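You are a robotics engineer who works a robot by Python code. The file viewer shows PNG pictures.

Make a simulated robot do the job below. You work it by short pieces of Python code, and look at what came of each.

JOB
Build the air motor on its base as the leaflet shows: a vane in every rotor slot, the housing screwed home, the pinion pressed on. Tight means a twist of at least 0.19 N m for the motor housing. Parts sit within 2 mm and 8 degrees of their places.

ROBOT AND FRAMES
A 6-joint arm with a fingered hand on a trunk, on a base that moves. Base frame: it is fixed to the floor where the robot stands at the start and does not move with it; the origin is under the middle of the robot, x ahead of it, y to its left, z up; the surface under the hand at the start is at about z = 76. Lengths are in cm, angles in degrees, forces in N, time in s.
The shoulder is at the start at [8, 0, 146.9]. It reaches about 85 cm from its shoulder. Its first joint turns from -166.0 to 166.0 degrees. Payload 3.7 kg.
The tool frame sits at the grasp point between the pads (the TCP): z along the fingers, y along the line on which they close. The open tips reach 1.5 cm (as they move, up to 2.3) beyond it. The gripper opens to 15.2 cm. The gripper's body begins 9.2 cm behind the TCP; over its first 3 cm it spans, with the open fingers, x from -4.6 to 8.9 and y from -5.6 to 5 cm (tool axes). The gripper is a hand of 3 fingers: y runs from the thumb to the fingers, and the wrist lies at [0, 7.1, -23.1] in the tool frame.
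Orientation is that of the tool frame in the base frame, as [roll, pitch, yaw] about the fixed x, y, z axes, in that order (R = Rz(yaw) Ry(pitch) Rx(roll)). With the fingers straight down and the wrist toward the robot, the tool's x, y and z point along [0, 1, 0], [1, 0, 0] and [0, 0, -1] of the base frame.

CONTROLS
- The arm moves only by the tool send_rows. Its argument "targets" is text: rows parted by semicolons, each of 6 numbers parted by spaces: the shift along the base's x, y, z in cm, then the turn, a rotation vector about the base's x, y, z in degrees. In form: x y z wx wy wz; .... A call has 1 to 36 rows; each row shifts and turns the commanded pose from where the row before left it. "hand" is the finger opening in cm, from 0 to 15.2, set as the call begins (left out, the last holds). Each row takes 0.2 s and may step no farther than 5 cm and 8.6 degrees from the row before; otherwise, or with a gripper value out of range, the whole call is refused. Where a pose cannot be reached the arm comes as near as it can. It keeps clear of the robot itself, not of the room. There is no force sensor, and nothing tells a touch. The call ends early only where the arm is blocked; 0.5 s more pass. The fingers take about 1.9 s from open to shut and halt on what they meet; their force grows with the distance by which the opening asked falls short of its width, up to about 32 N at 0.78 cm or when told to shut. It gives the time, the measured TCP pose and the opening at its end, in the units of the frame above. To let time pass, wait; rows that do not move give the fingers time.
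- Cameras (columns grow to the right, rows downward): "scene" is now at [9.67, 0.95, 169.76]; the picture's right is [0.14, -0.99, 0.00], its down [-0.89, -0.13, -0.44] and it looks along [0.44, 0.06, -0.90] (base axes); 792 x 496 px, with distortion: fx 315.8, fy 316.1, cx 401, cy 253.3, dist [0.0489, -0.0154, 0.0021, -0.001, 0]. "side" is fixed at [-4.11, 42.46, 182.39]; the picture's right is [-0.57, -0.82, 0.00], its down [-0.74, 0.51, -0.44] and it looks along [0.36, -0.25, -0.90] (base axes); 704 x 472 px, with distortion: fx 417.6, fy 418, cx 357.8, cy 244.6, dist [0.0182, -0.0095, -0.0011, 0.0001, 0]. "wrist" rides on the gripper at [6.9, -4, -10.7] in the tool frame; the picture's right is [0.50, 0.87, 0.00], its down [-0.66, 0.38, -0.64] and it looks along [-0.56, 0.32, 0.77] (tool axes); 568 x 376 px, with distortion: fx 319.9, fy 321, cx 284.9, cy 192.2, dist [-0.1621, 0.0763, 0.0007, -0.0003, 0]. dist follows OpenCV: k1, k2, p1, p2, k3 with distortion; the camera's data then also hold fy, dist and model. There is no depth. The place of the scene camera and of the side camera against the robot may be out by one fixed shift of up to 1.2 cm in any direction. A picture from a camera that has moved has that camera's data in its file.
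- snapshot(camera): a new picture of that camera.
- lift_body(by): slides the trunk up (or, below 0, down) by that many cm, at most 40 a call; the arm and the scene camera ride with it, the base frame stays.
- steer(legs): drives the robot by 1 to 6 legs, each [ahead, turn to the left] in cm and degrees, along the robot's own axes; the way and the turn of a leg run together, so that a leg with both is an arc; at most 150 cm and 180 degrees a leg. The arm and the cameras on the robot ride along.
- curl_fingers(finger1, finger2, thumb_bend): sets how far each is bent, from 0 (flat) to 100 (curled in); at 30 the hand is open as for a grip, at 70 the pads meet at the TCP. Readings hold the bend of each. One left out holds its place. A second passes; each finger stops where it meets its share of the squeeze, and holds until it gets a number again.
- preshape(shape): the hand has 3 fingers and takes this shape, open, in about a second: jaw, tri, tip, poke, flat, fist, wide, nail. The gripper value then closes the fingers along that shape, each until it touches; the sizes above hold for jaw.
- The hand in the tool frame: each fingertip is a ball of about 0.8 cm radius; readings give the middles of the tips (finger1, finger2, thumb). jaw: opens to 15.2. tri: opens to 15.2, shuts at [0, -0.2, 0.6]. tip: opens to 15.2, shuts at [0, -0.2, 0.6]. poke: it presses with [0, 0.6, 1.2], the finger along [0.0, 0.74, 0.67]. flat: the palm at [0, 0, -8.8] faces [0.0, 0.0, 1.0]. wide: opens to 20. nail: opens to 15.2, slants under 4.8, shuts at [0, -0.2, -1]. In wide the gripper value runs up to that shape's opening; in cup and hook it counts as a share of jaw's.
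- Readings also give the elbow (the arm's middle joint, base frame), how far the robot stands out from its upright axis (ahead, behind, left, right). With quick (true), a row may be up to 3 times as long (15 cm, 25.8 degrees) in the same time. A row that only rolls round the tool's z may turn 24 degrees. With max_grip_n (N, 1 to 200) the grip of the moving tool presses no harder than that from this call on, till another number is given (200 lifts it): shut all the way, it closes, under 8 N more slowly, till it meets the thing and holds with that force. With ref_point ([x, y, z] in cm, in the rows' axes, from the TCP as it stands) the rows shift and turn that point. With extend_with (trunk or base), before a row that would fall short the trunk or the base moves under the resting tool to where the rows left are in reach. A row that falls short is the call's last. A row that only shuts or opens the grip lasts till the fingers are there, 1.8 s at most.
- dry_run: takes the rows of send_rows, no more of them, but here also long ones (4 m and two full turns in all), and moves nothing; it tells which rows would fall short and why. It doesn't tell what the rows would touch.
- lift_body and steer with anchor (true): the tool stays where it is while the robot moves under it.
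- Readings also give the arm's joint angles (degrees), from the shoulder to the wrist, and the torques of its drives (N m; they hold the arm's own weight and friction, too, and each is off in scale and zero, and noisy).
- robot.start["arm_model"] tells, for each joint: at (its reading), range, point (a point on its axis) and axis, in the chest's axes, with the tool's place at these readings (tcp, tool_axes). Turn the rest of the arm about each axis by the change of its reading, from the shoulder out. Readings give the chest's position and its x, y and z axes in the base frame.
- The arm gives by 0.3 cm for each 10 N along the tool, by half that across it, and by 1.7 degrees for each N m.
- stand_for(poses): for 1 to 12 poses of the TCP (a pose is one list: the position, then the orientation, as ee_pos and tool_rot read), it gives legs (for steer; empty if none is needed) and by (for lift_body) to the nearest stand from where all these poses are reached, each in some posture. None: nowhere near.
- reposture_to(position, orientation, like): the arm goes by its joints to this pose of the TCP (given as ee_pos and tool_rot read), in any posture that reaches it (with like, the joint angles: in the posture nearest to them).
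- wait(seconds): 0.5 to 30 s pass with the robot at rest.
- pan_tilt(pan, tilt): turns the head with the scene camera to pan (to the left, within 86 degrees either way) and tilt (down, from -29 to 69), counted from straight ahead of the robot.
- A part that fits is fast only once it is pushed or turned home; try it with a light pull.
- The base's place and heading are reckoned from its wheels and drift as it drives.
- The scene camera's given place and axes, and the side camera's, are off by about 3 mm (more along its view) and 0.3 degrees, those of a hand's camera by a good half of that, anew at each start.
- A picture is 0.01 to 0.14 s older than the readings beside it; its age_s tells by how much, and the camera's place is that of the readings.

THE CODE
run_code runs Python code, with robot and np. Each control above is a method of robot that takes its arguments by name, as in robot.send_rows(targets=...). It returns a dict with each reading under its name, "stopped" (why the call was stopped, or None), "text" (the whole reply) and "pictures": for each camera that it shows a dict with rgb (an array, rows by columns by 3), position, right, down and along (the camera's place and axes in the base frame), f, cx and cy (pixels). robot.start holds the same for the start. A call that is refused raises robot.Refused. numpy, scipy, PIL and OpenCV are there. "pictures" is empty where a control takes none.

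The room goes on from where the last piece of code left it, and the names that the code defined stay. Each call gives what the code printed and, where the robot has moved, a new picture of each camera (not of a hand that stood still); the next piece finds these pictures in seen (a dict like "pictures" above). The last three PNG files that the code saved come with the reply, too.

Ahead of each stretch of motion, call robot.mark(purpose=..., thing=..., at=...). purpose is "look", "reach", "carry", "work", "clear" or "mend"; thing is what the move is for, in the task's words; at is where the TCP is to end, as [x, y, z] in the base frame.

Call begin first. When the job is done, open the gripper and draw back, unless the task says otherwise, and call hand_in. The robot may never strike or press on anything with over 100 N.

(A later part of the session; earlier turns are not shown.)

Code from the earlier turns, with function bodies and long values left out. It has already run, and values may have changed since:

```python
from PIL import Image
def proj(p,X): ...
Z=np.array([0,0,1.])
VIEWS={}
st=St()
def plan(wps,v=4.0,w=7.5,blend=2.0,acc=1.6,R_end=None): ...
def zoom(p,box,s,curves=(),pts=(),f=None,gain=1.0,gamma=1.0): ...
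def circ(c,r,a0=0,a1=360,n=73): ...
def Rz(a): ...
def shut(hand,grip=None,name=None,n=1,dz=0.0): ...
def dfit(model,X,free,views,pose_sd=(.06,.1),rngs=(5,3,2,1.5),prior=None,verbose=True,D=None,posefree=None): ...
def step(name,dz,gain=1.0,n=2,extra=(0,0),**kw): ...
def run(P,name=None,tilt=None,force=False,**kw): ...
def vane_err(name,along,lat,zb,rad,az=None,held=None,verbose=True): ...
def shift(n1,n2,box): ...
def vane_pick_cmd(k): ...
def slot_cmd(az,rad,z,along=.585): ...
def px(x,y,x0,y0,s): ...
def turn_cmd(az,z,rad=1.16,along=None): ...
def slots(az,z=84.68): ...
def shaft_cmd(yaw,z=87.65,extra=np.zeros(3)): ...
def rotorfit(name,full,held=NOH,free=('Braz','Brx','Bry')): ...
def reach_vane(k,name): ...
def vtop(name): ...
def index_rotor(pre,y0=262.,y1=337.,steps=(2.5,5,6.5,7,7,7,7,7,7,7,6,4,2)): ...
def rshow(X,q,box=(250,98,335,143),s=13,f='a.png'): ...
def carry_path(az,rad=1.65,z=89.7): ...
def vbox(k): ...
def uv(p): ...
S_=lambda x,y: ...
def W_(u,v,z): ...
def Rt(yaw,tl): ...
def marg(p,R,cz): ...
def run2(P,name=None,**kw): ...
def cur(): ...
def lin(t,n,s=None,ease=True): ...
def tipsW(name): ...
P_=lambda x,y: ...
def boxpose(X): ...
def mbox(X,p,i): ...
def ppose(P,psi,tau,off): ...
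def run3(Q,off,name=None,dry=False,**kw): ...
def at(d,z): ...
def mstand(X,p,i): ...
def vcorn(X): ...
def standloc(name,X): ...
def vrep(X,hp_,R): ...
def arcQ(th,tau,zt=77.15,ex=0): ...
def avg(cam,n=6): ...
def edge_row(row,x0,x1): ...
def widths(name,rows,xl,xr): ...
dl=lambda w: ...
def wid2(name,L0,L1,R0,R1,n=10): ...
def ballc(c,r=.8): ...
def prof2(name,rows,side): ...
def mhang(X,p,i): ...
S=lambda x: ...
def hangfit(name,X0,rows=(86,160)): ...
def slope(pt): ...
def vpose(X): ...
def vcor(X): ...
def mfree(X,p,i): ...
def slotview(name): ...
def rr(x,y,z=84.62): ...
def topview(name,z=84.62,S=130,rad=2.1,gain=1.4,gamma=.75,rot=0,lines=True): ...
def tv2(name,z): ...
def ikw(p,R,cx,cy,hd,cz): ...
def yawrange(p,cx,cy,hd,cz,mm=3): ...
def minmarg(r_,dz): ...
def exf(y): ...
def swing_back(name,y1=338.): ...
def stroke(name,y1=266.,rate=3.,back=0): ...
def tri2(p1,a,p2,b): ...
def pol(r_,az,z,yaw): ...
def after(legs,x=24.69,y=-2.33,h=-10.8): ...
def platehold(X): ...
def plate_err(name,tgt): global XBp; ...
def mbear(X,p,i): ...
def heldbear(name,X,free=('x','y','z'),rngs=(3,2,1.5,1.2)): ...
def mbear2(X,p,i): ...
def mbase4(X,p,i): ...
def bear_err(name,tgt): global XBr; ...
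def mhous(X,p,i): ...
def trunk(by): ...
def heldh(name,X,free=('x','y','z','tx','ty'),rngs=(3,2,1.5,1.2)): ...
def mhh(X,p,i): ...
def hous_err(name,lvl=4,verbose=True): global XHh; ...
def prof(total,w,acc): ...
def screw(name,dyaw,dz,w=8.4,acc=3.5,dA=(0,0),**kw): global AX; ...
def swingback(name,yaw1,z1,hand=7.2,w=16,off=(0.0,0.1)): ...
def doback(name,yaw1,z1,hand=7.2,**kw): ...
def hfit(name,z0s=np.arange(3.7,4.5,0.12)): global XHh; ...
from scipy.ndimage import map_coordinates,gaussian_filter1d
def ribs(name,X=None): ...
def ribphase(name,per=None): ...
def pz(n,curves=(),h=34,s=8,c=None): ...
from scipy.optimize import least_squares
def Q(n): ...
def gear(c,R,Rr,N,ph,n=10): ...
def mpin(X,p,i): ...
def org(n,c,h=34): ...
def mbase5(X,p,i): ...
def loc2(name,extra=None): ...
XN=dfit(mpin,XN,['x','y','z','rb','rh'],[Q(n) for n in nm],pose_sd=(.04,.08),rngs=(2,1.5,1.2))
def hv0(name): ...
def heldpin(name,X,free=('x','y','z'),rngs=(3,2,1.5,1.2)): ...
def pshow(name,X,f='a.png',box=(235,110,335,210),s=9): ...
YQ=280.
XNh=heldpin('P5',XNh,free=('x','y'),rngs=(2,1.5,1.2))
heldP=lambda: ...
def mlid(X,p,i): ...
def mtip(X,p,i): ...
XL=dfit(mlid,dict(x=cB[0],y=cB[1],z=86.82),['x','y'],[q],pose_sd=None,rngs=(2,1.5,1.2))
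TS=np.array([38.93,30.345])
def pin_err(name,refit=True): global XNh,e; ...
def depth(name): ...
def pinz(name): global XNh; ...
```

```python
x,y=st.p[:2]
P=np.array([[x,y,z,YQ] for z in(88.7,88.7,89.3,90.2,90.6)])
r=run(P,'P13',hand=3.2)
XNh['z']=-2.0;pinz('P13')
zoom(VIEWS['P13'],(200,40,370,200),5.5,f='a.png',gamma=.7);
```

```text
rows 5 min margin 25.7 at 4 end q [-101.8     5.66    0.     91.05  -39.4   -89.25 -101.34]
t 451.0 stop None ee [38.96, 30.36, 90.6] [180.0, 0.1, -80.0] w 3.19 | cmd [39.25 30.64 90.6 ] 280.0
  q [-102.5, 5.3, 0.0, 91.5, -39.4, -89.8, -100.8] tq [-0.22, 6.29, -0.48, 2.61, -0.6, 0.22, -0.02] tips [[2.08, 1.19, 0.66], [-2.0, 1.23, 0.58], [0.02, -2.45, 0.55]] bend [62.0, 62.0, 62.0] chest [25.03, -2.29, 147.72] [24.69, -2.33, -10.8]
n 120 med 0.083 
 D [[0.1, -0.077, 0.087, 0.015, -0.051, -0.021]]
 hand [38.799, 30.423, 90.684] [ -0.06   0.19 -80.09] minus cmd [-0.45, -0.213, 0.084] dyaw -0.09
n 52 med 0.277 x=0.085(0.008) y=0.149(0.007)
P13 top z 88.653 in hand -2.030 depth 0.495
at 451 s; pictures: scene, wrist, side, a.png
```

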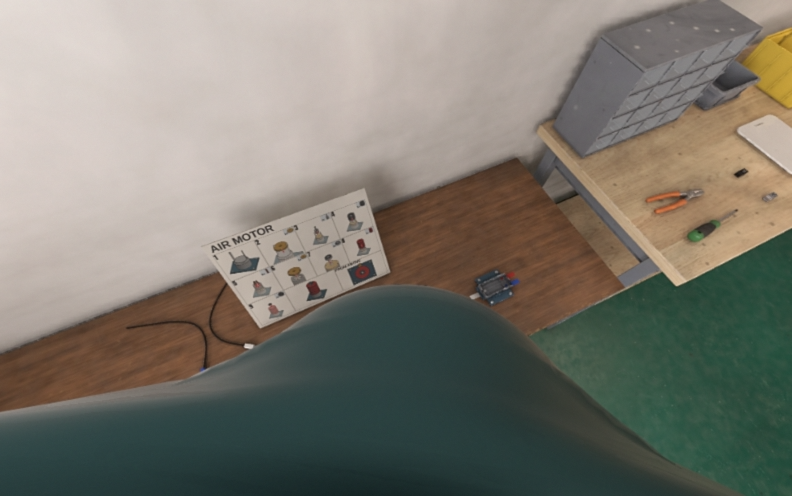

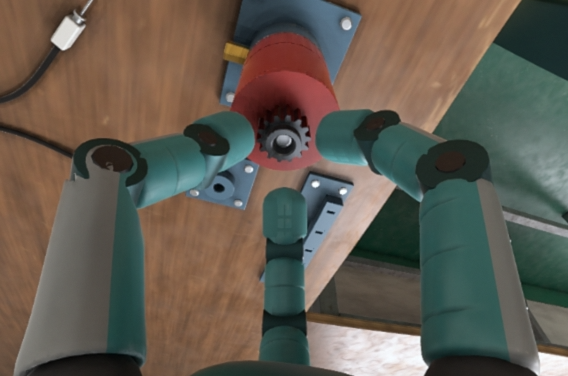

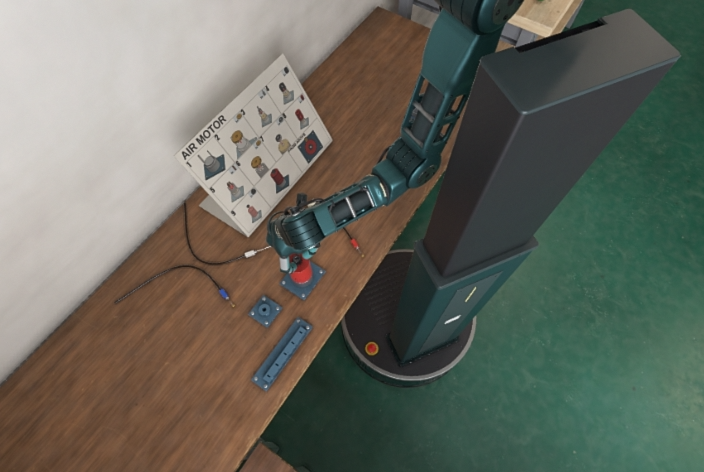

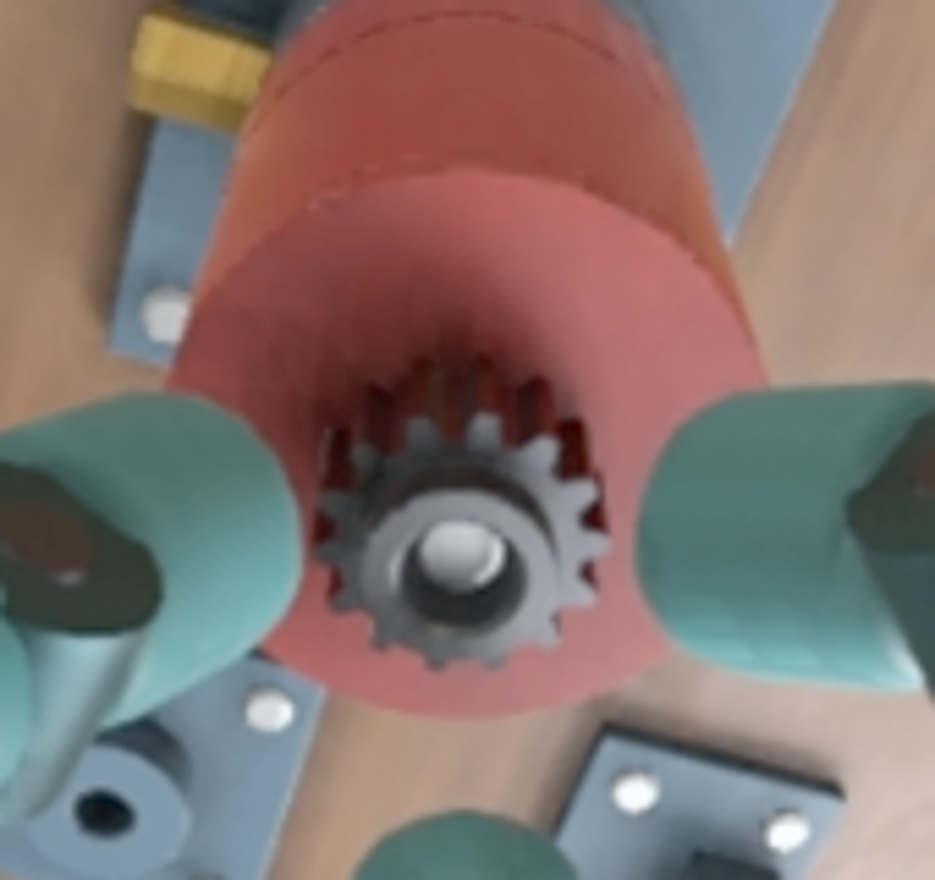

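```python
x,y=st.p[:2]+[0.11,0.0]
P=np.array([[x,y,z,YQ] for z in(90.6,90.6,90.55,90.3,90.0,89.6,89.2,88.9)])
r=run(P,'P14',hand=0,max_grip_n=32)
hp_,R=loc2('P14',heldP())
zoom(VIEWS['P14'],(200,60,370,220),5.5,f='a.png',gamma=.7);
```

```text
rows 8 min margin 25.7 at 0 end q [-101.85    5.77    0.     87.15  -39.49  -86.38  -98.92]
t 452.9 stop None ee [38.93, 30.63, 90.21] [-179.9, 0.5, -80.0] w 0.04 | cmd [39.36 30.64 88.9 ] 280.0
  q [-102.3, 5.7, 0.0, 89.6, -39.5, -88.2, -99.8] tq [0.58, -0.59, -0.43, -1.69, 0.77, 0.67, 0.15] tips [[0.98, 0.63, 0.68], [-0.68, 0.44, 0.57], [-0.01, -0.74, 0.72]] bend [68.0, 70.0, 70.0] chest [24.87, -2.79, 147.75] [24.68, -2.33, -10.8]
n 71 med 0.074 
 D [[0.064, 0.011, -0.046, 0.003, -0.019, -0.033]]
 hand [38.847, 30.558, 90.162] [  0.2    0.58 -80.06] minus cmd [-0.512, -0.078, 1.262] dyaw -0.06
at 453 s; pictures: scene, wrist, side, a.png
```

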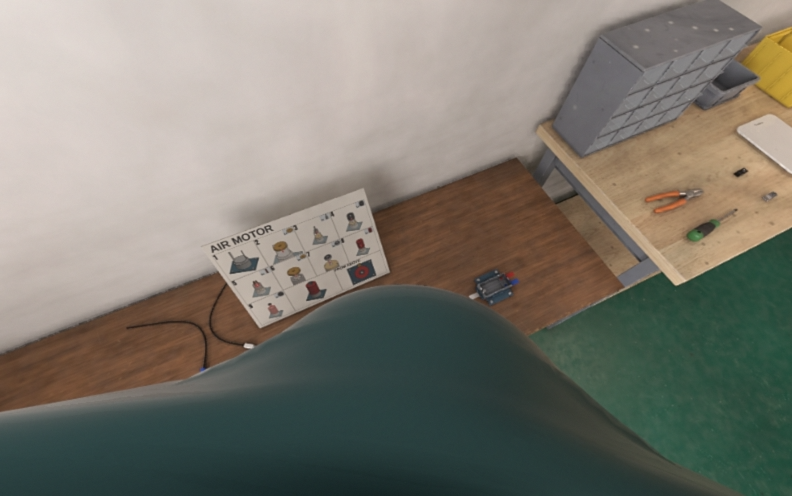

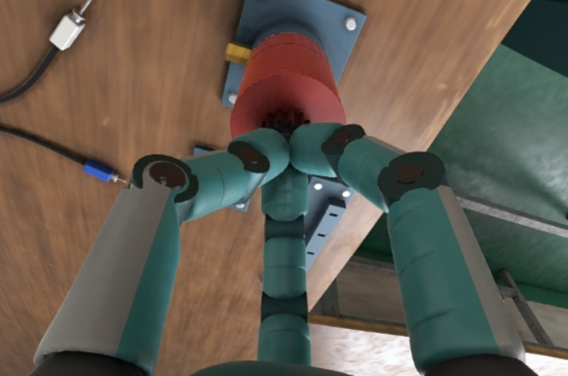

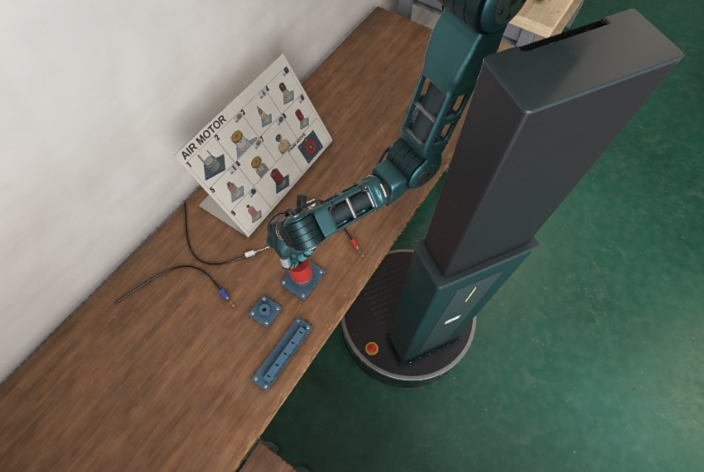

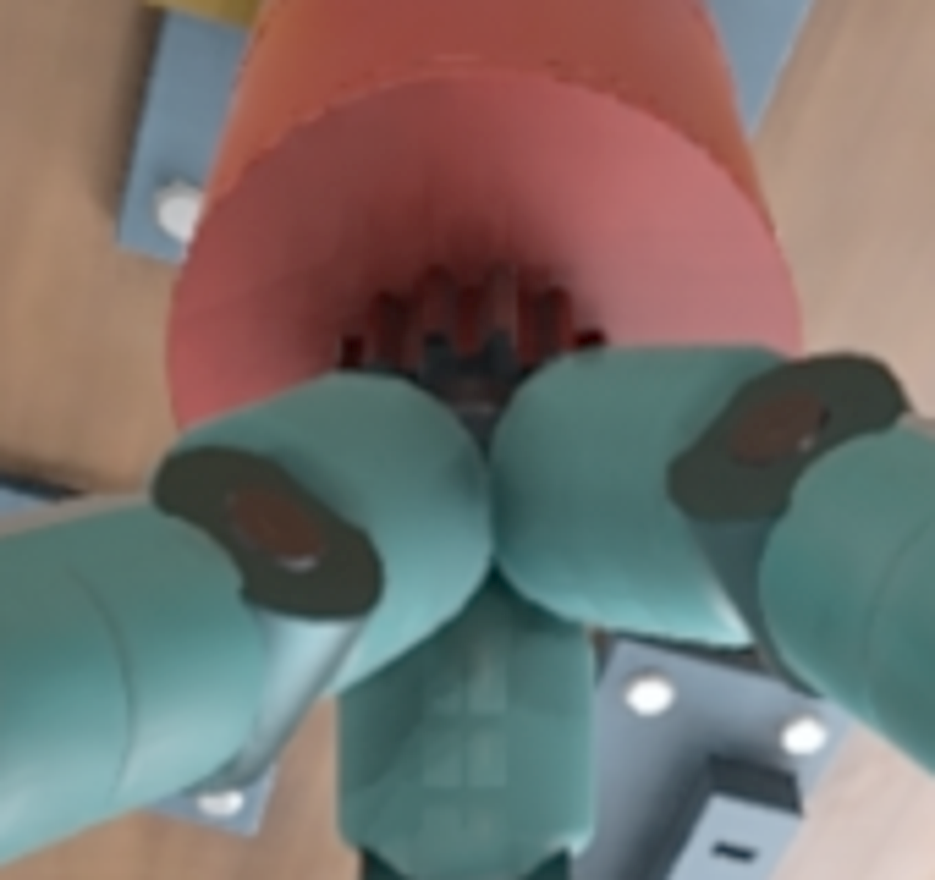

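```python
P=np.array([[x,y,z,YQ] for z in(88.6,88.25,88.05)])
r=run(P,'P15')
zoom(VIEWS['P15'],(200,60,370,220),5.5,f='a.png',gamma=.7);
```

```text
rows 3 min margin 29.5 at 0 end q [-101.65    6.65    0.     83.91  -39.5   -84.55  -97.65]
t 453.7 stop None ee [38.93, 30.63, 90.2] [-179.7, 0.7, -80.1] w 0.04 | cmd [39.36 30.64 88.05] 280.0
  q [-102.3, 5.9, 0.0, 89.0, -39.6, -87.8, -99.5] tq [0.13, -4.42, -0.51, -5.32, 1.96, 1.55, 0.46] tips [[0.98, 0.56, 0.59], [-0.68, 0.44, 0.57], [-0.01, -0.74, 0.72]] bend [68.0, 70.0, 70.0] chest [24.65, -2.86, 147.76] [24.69, -2.33, -10.8]
at 454 s; pictures: scene, wrist, side, a.png
```

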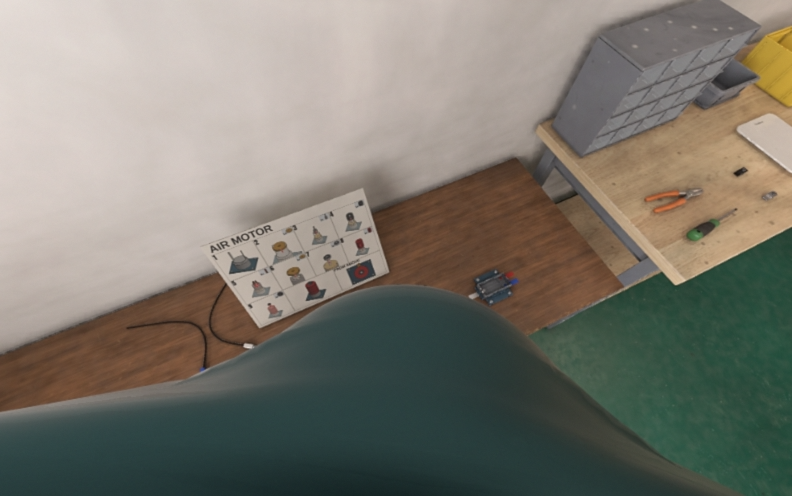

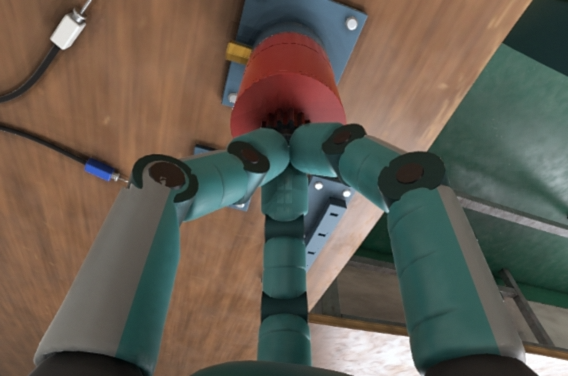

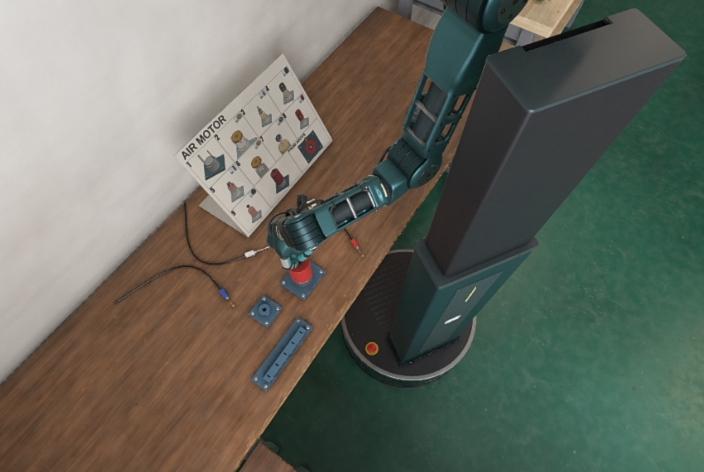

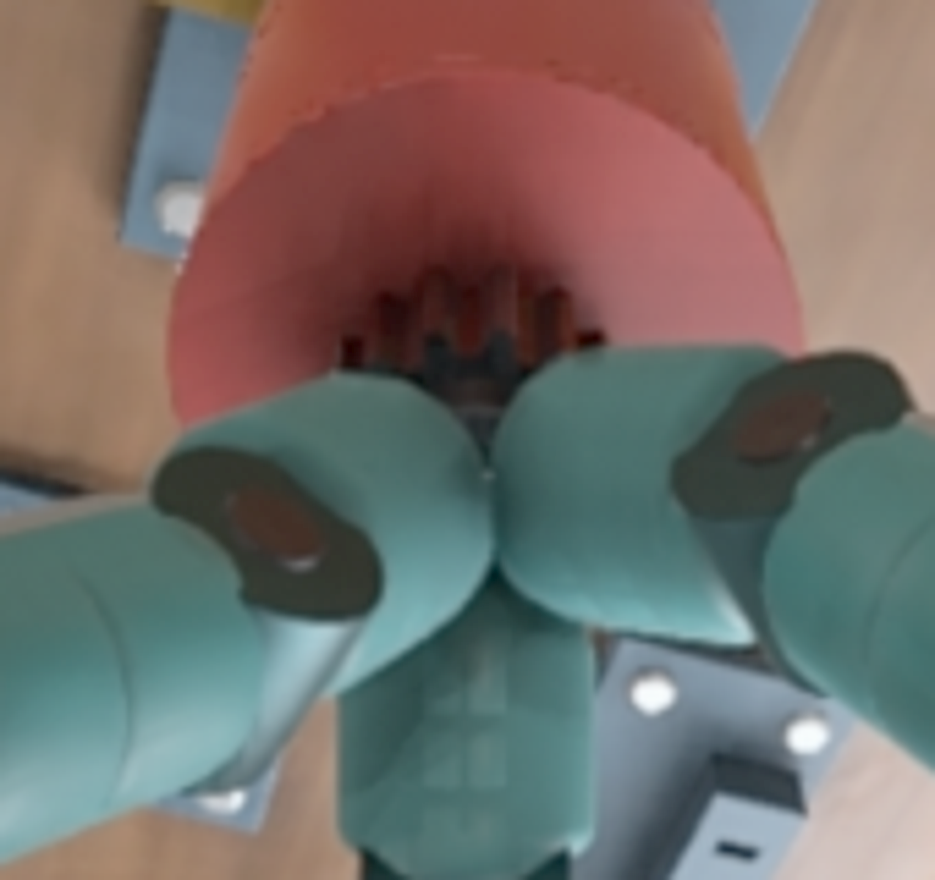

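```python
robot.mark(purpose='clear',thing='pinion',at=[39.3,30.6,93.0])
r=run(np.array([[x,y,z,YQ] for z in(88.6,89.6,90.5,90.9)]))
r=run(np.array([[x,y,z,YQ] for z in(91.4,92.4,93.0)]),'P16',hand=7.0)
XNh['z']=-4.45;pinz('P16')
zoom(VIEWS['P16'],(200,10,370,170),5.5,f='a.png',gamma=.7);
```

```text
rows 4 min margin 25.8 at 3 end q [-101.31    6.31    0.     90.35  -39.21  -89.15 -101.88]
t 455.1 stop None ee [39.09, 30.4, 91.0] [-180.0, 0.0, -80.0] w 0.04 | cmd [39.36 30.64 90.9 ] 280.0
  q [-102.2, 5.3, 0.0, 92.1, -39.4, -90.1, -101.4] tq [-0.25, 6.05, -0.6, 2.75, -0.61, 0.29, 0.0] tips [[0.65, 0.3, 0.34], [-0.42, 0.26, 0.54], [0.0, -0.59, 0.56]] bend [71.0, 71.0, 70.0] chest [24.98, -2.35, 147.75] [24.69, -2.33, -10.8]
rows 3 min margin 21.9 at 2 end q [-101.76    5.83    0.     95.91  -39.45  -93.14 -104.59]
t 456.3 stop None ee [39.03, 30.45, 92.93] [-180.0, 0.0, -80.1] w 6.96 | cmd [39.36 30.64 93.  ] 280.0
  q [-102.2, 5.5, 0.0, 96.3, -39.5, -93.5, -104.2] tq [-0.15, 6.66, -0.45, 2.74, -0.57, 0.29, -0.02] tips [[3.71, 2.13, 0.67], [-3.78, 2.23, 0.59], [-0.04, -4.27, 0.63]] bend [52.0, 51.0, 52.0] chest [24.98, -2.35, 147.75] [24.69, -2.33, -10.8]
n 187 med 0.101 
 D [[0.011, 0.052, -0.01, 0.041, -0.082, -0.01]]
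 hand [38.958, 30.482, 93.018] [ -0.03   0.14 -80.08] minus cmd [-0.401, -0.154, 0.018] dyaw -0.08
n 57 med 0.181 x=0.156(0.007) y=-0.036(0.007)
P16 top z 88.441 in hand -4.577 depth 0.312
at 456 s; pictures: scene, wrist, side, a.png
```

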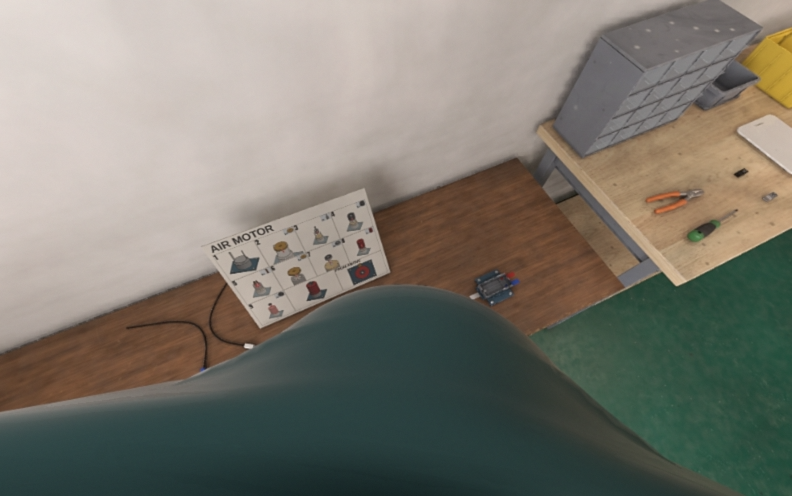

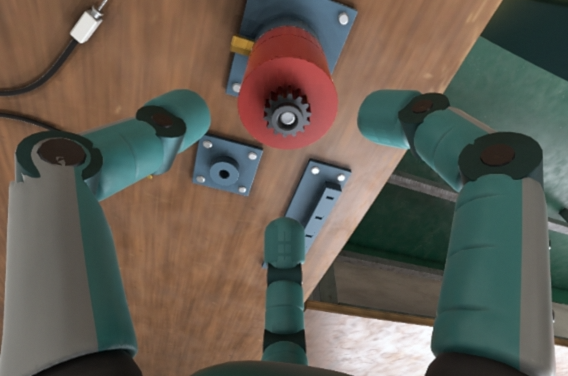

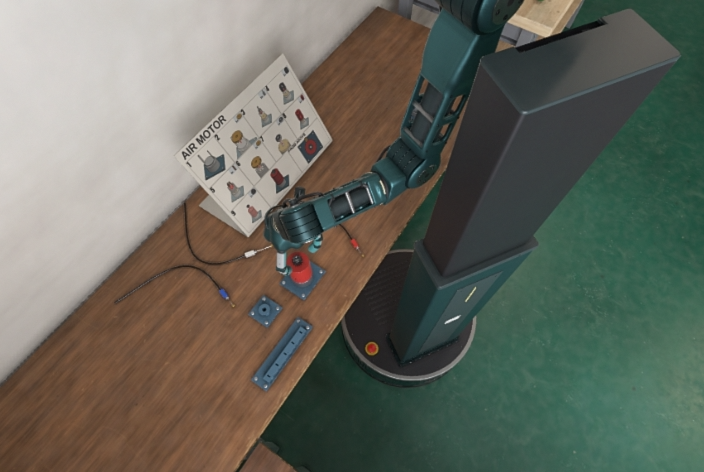

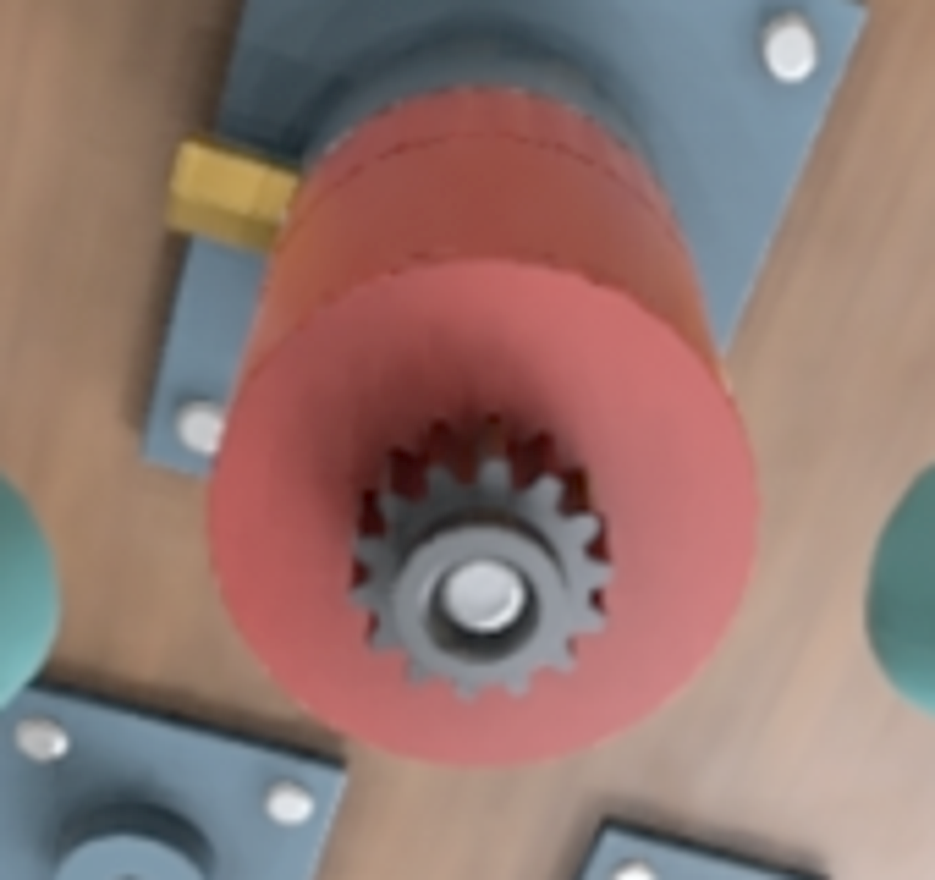

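```python
loc2('P15',heldP())
def gshow(n,zt,ph,c2=None):
    q=Q(n);c=np.r_[TS if c2 is None else c2,zt]
    cs=[gear(c-Z*.5,1.28,1.05,14,ph),gear(c-Z*1.62,1.28,1.05,14,ph),circ(c,.58),circ(np.r_[XL['x'],XL['y'],86.80],2.84)]
    u=proj(q,(c-Z*1.0)[None])[0].astype(int);return zoom(q,(u[0]-35,u[1]-58,u[0]+35,u[1]+35),7,curves=cs,gamma=.6)
ph=310+12.86
Image.fromarray(np.vstack([np.hstack([gshow('P13',88.63,ph),gshow('P14',88.63,ph),gshow('P15',88.63,ph)]),np.hstack([gshow('P16',88.44,ph+8),gshow('P14',88.44,ph),gshow('P15',88.44,ph)])])).save('a.png')
```

```text
n 74 med 0.095 
 D [[-0.0, 0.065, 0.212, 0.018, -0.023, -0.055]]
 hand [38.854, 30.56, 90.151] [  0.31   0.82 -80.06] minus cmd [-0.505, -0.076, 2.101] dyaw -0.06
at 456 s; pictures: a.png
```

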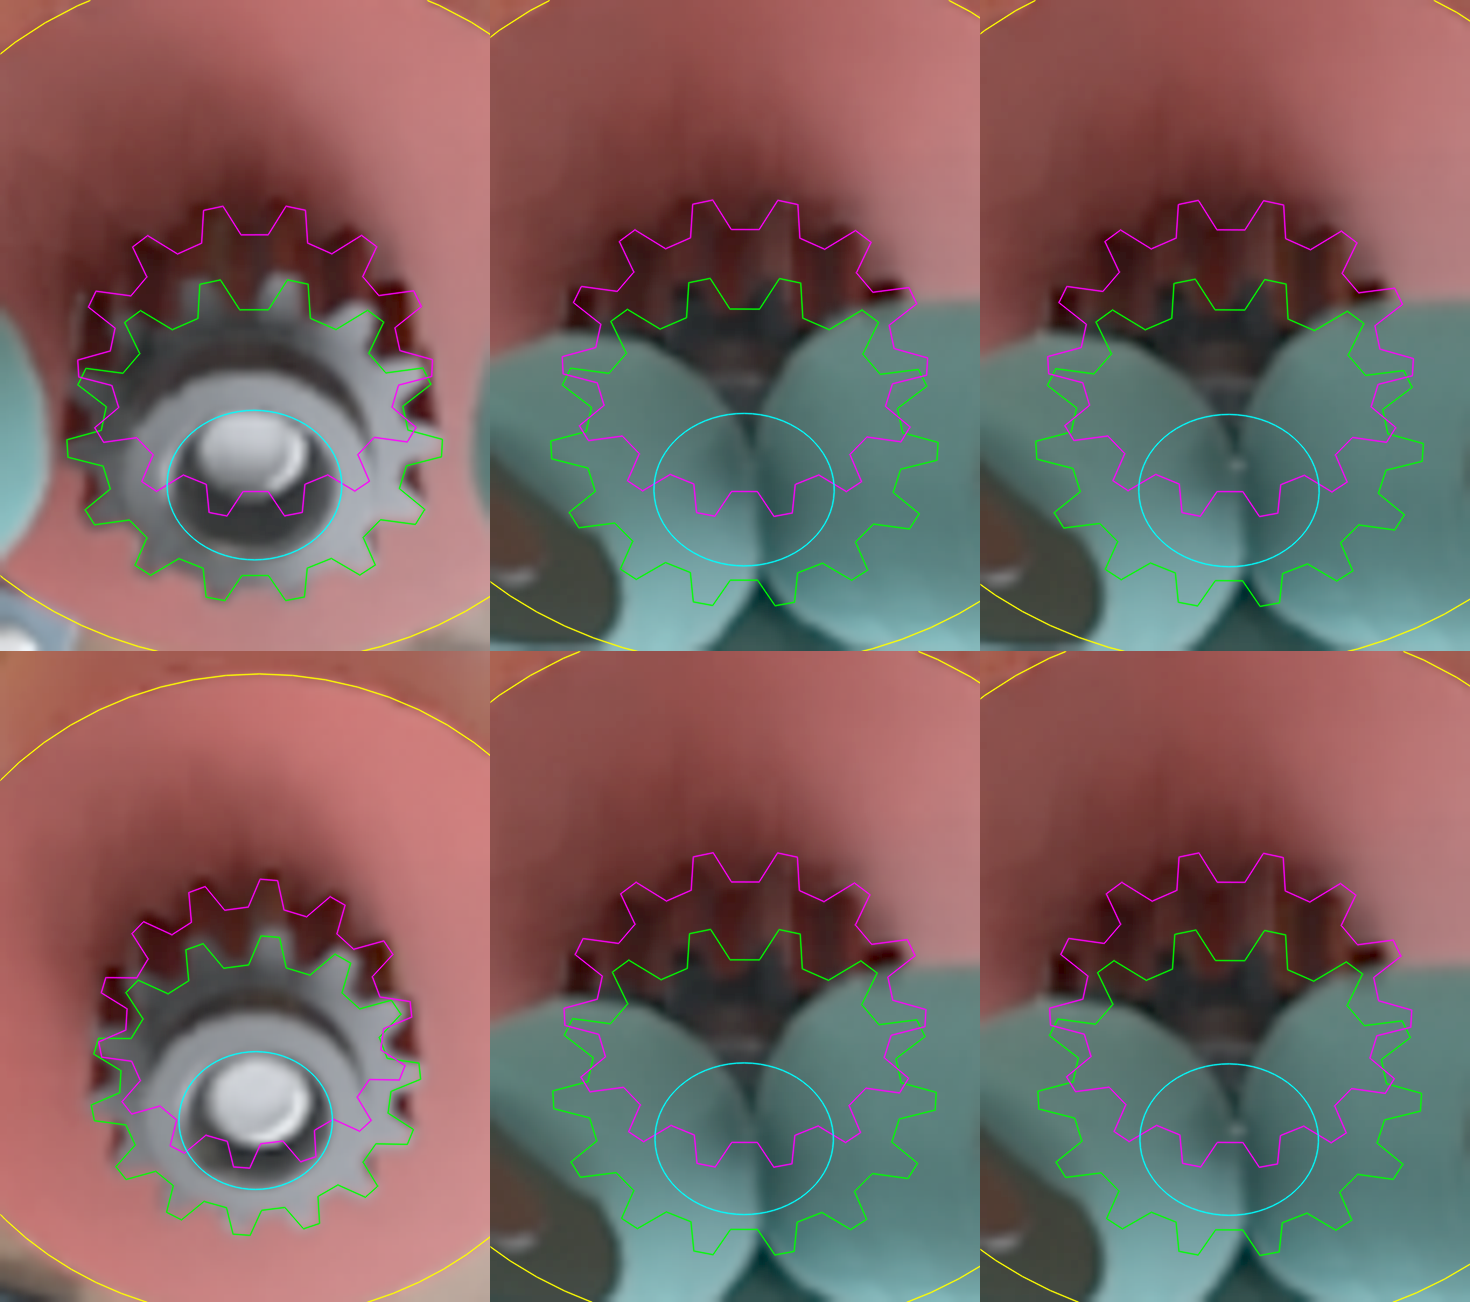

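```python
robot.mark(purpose='work',thing='pinion',at=[39.27,30.62,89.0])
x,y=39.27,30.62
r=run(plan([(x,y,88.5,YQ)],v=2.0,acc=0.8),'P17',hand=3.3)
XNh['z']=-0.1;pinz('P17')
zoom(VIEWS['P17'],(200,60,370,220),5.5,f='a.png',gamma=.7);
```

```text
rows 5 min margin 22.6 at 0 end q [-101.91    5.91    0.     86.03  -39.54  -85.67  -98.25]
t 457.9 stop None ee [38.99, 30.5, 88.5] [179.9, 0.0, -80.0] w 3.27 | cmd [39.27 30.62 88.5 ] 280.0
  q [-102.4, 5.5, 0.0, 86.6, -39.5, -86.2, -98.0] tq [-0.24, 5.38, -0.53, 2.41, -0.34, 0.08, -0.04] tips [[2.31, 1.3, 0.7], [-2.2, 1.29, 0.72], [-0.01, -2.69, 0.68]] bend [60.0, 60.0, 61.0] chest [24.97, -2.17, 147.69] [24.69, -2.33, -10.8]
n 132 med 0.074 
 D [[-0.01, -0.056, -0.009, 0.059, -0.054, 0.031]]
 hand [38.873, 30.475, 88.54] [ -0.08   0.11 -80.04] minus cmd [-0.397, -0.145, 0.04] dyaw -0.04
n 63 med 0.179 x=0.123(0.006) y=0.077(0.006)
P17 top z 88.587 in hand 0.047 depth 0.501
at 458 s; pictures: scene, wrist, side, a.png
```

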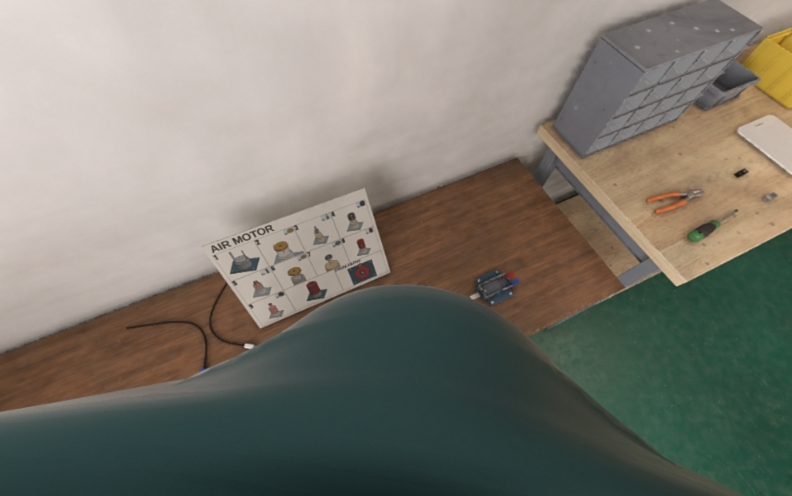

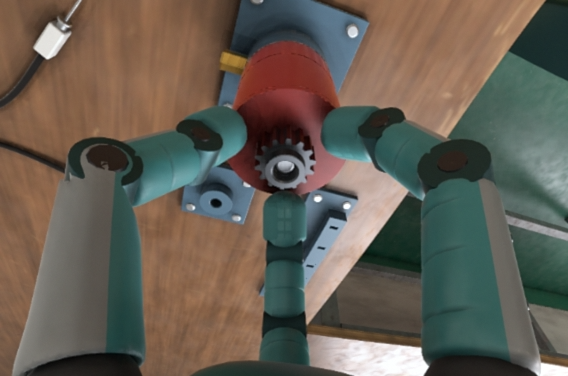

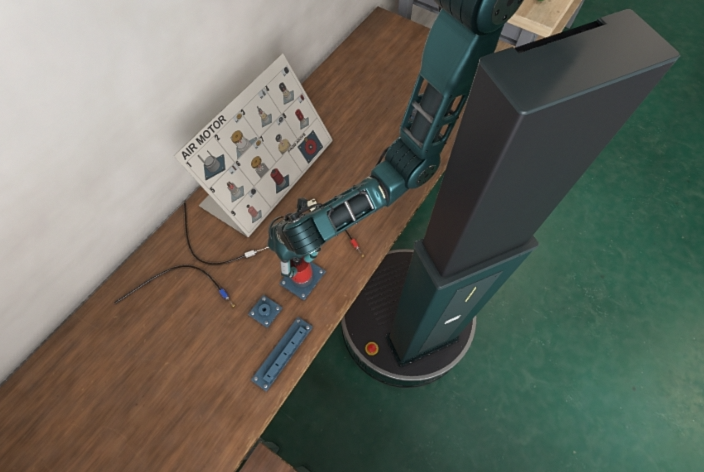

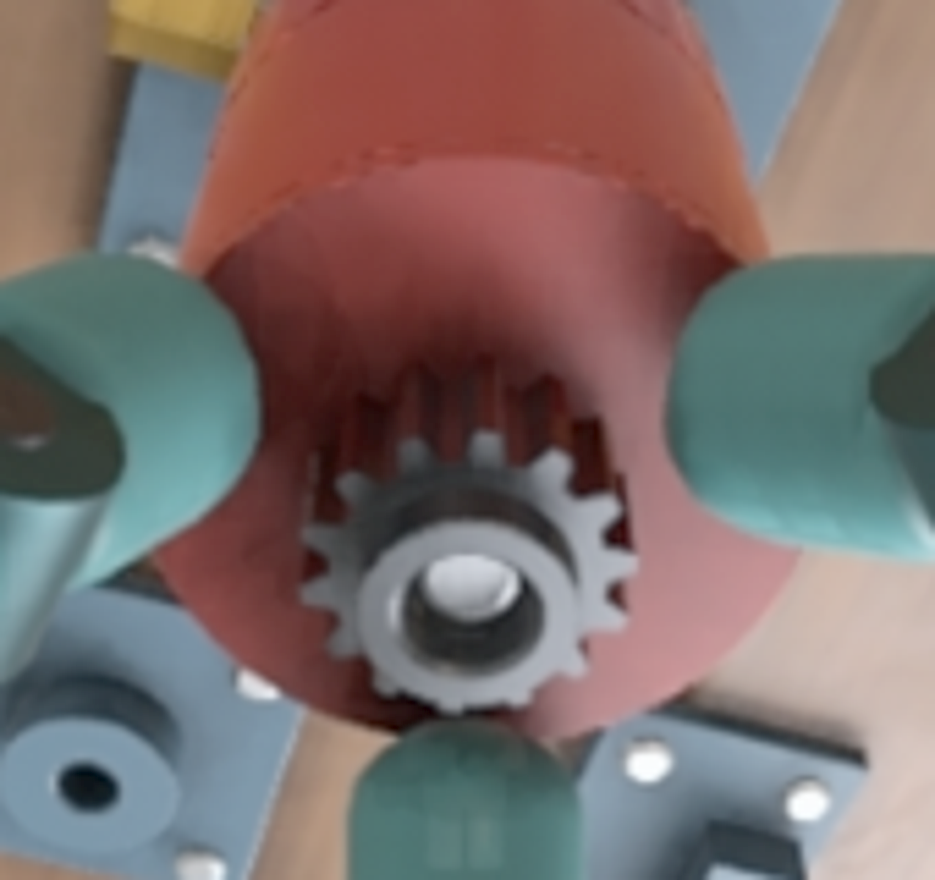

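```python
r=shut(0,12)
r=run(np.array([[x,y,z,YQ] for z in(88.65,88.9,89.1)]),'P18')
XNh['z']=-0.05;pinz('P18')
zoom(VIEWS['P18'],(200,60,370,220),5.5,f='a.png',gamma=.7);
```

```text
rows 1 min margin 29.2 at 0 end q [-101.89    5.63    0.     86.57  -39.54  -85.82  -98.41]
t 459.9 stop None ee [38.97, 30.28, 88.47] [-180.0, 0.0, -80.0] w 2.08 | cmd [39.27 30.62 88.5 ] 280.0
  q [-102.5, 5.4, 0.0, 86.5, -39.6, -86.1, -97.8] tq [-0.07, 6.89, -0.52, 3.48, -0.67, 0.05, -0.07] tips [[1.51, 0.92, 0.64], [-1.44, 0.81, 0.61], [-0.02, -1.81, 0.62]] bend [65.0, 66.0, 65.0] chest [24.9, -2.21, 147.78] [24.69, -2.33, -10.8]
rows 3 min margin 28.4 at 2 end q [-101.78    5.59    0.     87.69  -39.47  -86.61  -99.2 ]
t 461.8 stop None ee [39.06, 30.41, 89.14] [-180.0, 0.0, -80.0] w 2.02 | cmd [39.27 30.62 89.1 ] 280.0
  q [-102.4, 5.5, 0.0, 87.9, -39.5, -87.1, -98.7] tq [-0.16, 6.19, -0.44, 2.97, -0.64, 0.2, -0.04] tips [[1.58, 0.92, 0.48], [-1.36, 0.84, 0.46], [-0.02, -1.54, 0.44]] bend [66.0, 67.0, 65.0] chest [24.9, -2.23, 147.78] [24.69, -2.33, -10.8]
n 120 med 0.072 
 D [[-0.021, 0.046, 0.063, 0.071, -0.016, 0.017]]
 hand [38.842, 30.464, 89.143] [  0.     0.17 -80.09] minus cmd [-0.428, -0.156, 0.043] dyaw -0.09
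n 61 med 0.261 x=0.149(0.006) y=0.070(0.006)
P18 top z 89.328 in hand 0.186 depth 0.297
at 462 s; pictures: scene, wrist, side, a.png
```

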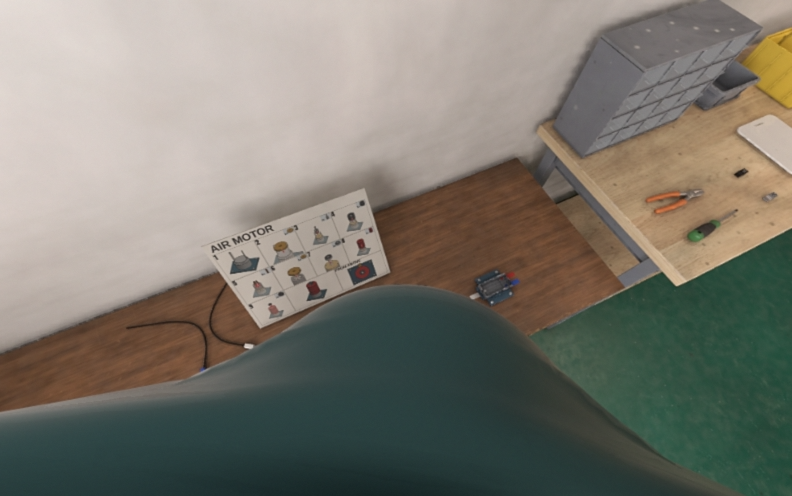

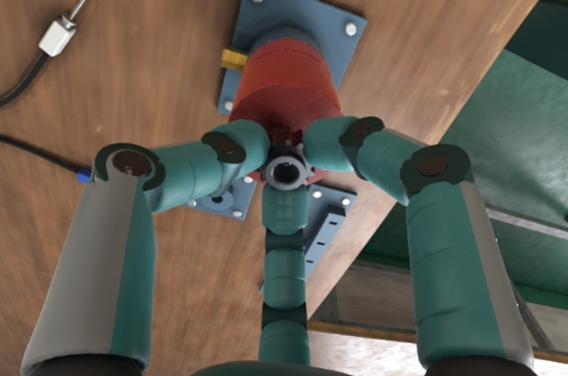

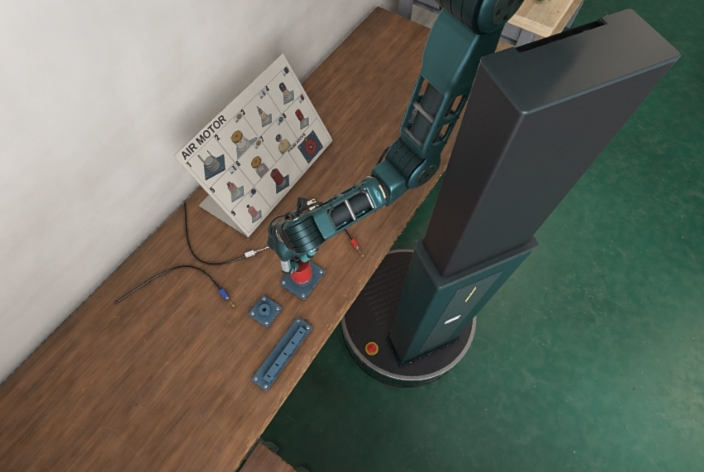

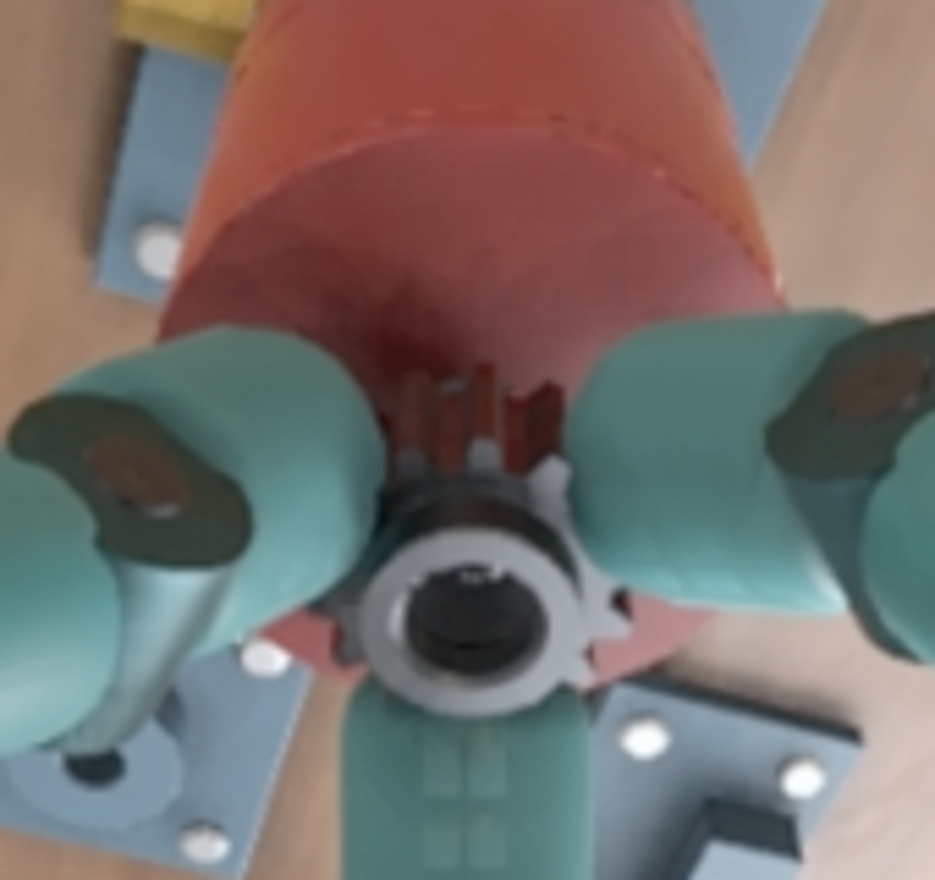

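```python
robot.mark(purpose='mend',thing='pinion',at=[39.27,30.62,87.8])
def depth2(name):
    h=hv0(name)
    def m(X,p,i):
        c=np.array([X['x'],X['y'],X['z']-X['d']]);return [(circ(c,X['rt'],30+135,30+225,16),dict(thr=8))]
    a=np.array([XNh['x'],XNh['y'],XNh['z']]);ds=np.arange(0.15,1.3,0.01)
    u=proj(h,np.array([a-Z*d_+0.36*np.array([np.cos(np.radians(210)),np.sin(np.radians(210)),0]) for d_ in ds]))
    g=map_coordinates(h['rgb'].astype(float).mean(2),[u[:,1],u[:,0]],order=3);k=np.argmax(np.gradient(g));return round(ds[k],2),round(g.max())
r=run(np.array([[x,y,z,YQ] for z in(88.9,88.7,88.6)]),'P19')
pinz('P19');print(depth2('P19'))
a=zoom(VIEWS['P19'],(250,130,320,200),7,gamma=.7);b=zoom(VIEWS['P17'],(250,130,320,200),7,gamma=.7);Image.fromarray(np.hstack([a,b])).save('a.png')
```

```text
rows 3 min margin 28.7 at 0 end q [-101.78    5.69    0.     86.46  -39.51  -85.75  -98.49]
t 462.9 stop None ee [39.07, 30.43, 88.56] [-180.0, 0.0, -80.0] w 1.99 | cmd [39.27 30.62 88.6 ] 280.0
  q [-102.4, 5.6, 0.0, 86.5, -39.5, -86.1, -97.9] tq [-0.21, 6.33, -0.52, 3.07, -0.64, 0.19, 0.0] tips [[1.58, 0.92, 0.48], [-1.36, 0.84, 0.46], [-0.02, -1.54, 0.44]] bend [66.0, 67.0, 65.0] chest [24.89, -2.23, 147.78] [24.69, -2.33, -10.8]
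n 111 med 0.065 
 D [[-0.057, -0.008, 0.075, 0.033, -0.046, 0.017]]
 hand [38.847, 30.46, 88.564] [ -0.03   0.14 -80.05] minus cmd [-0.423, -0.16, -0.036] dyaw -0.05
n 62 med 0.185 x=0.137(0.006) y=0.065(0.006)
P19 top z 88.742 in hand 0.179 depth 0.864
(np.float64(0.81), 136)
at 463 s; pictures: scene, wrist, side, a.png
```

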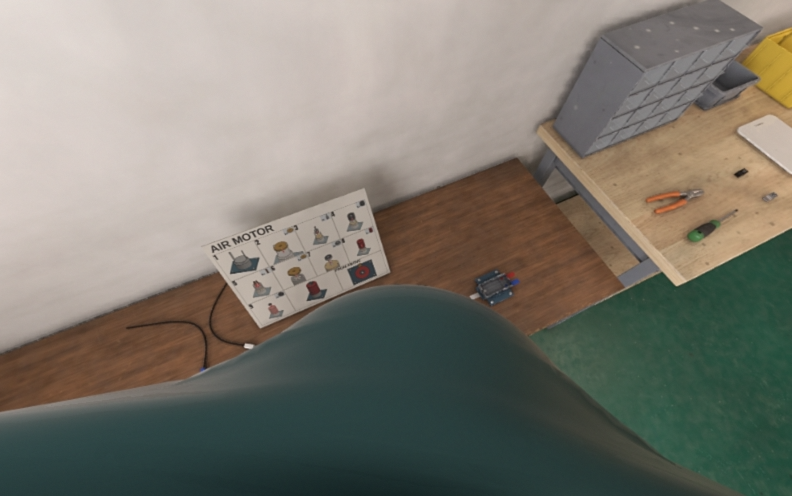

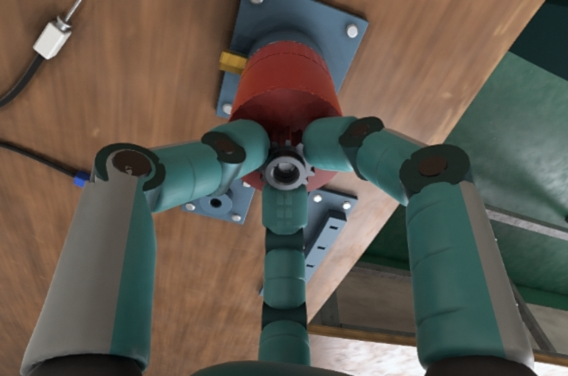

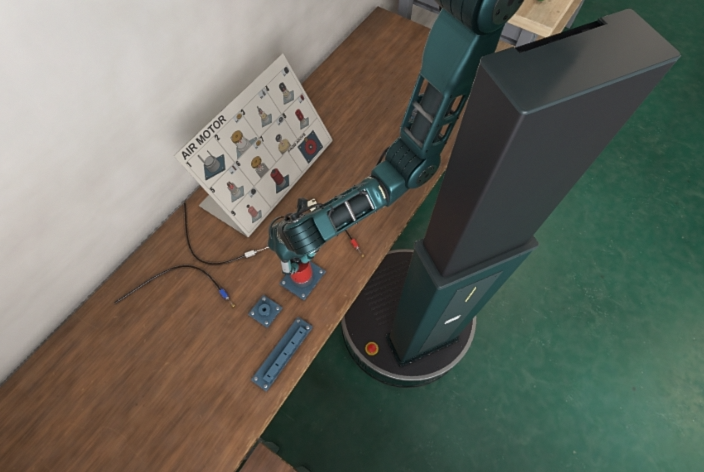

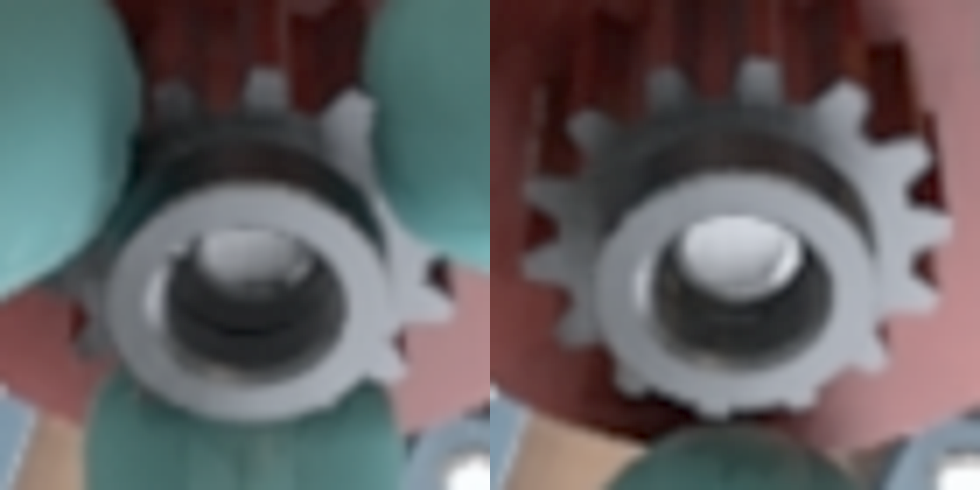

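```python
r=run(np.array([[x,y,z,YQ] for z in(88.5,88.42)]),'P20')
pinz('P20');print(depth2('P20'))
a=zoom(VIEWS['P20'],(250,130,320,200),7,gamma=.7);Image.fromarray(np.hstack([a,b])).save('a.png')
```

```text
rows 2 min margin 29.4 at 0 end q [-101.76    5.73    0.     86.03  -39.53  -85.42  -98.24]
t 463.8 stop None ee [38.87, 30.5, 88.38] [-180.0, 0.0, -80.0] w 2.0 | cmd [39.27 30.62 88.42] 280.0
  q [-102.4, 5.6, 0.0, 86.3, -39.5, -85.9, -97.7] tq [-0.13, 6.59, -0.35, 3.04, -0.66, 0.19, -0.03] tips [[1.58, 0.92, 0.48], [-1.36, 0.84, 0.46], [-0.02, -1.54, 0.44]] bend [66.0, 67.0, 65.0] chest [24.9, -2.23, 147.78] [24.69, -2.33, -10.8]
n 117 med 0.071 
 D [[0.006, -0.061, 0.181, 0.055, -0.028, 0.051]]
 hand [38.843, 30.469, 88.449] [ -0.02   0.14 -80.07] minus cmd [-0.427, -0.151, 0.029] dyaw -0.07
n 59 med 0.177 x=0.133(0.006) y=0.090(0.006)
P20 top z 88.675 in hand 0.226 depth 0.508
(np.float64(0.53), 185)
at 464 s; pictures: scene, wrist, side, a.png
```

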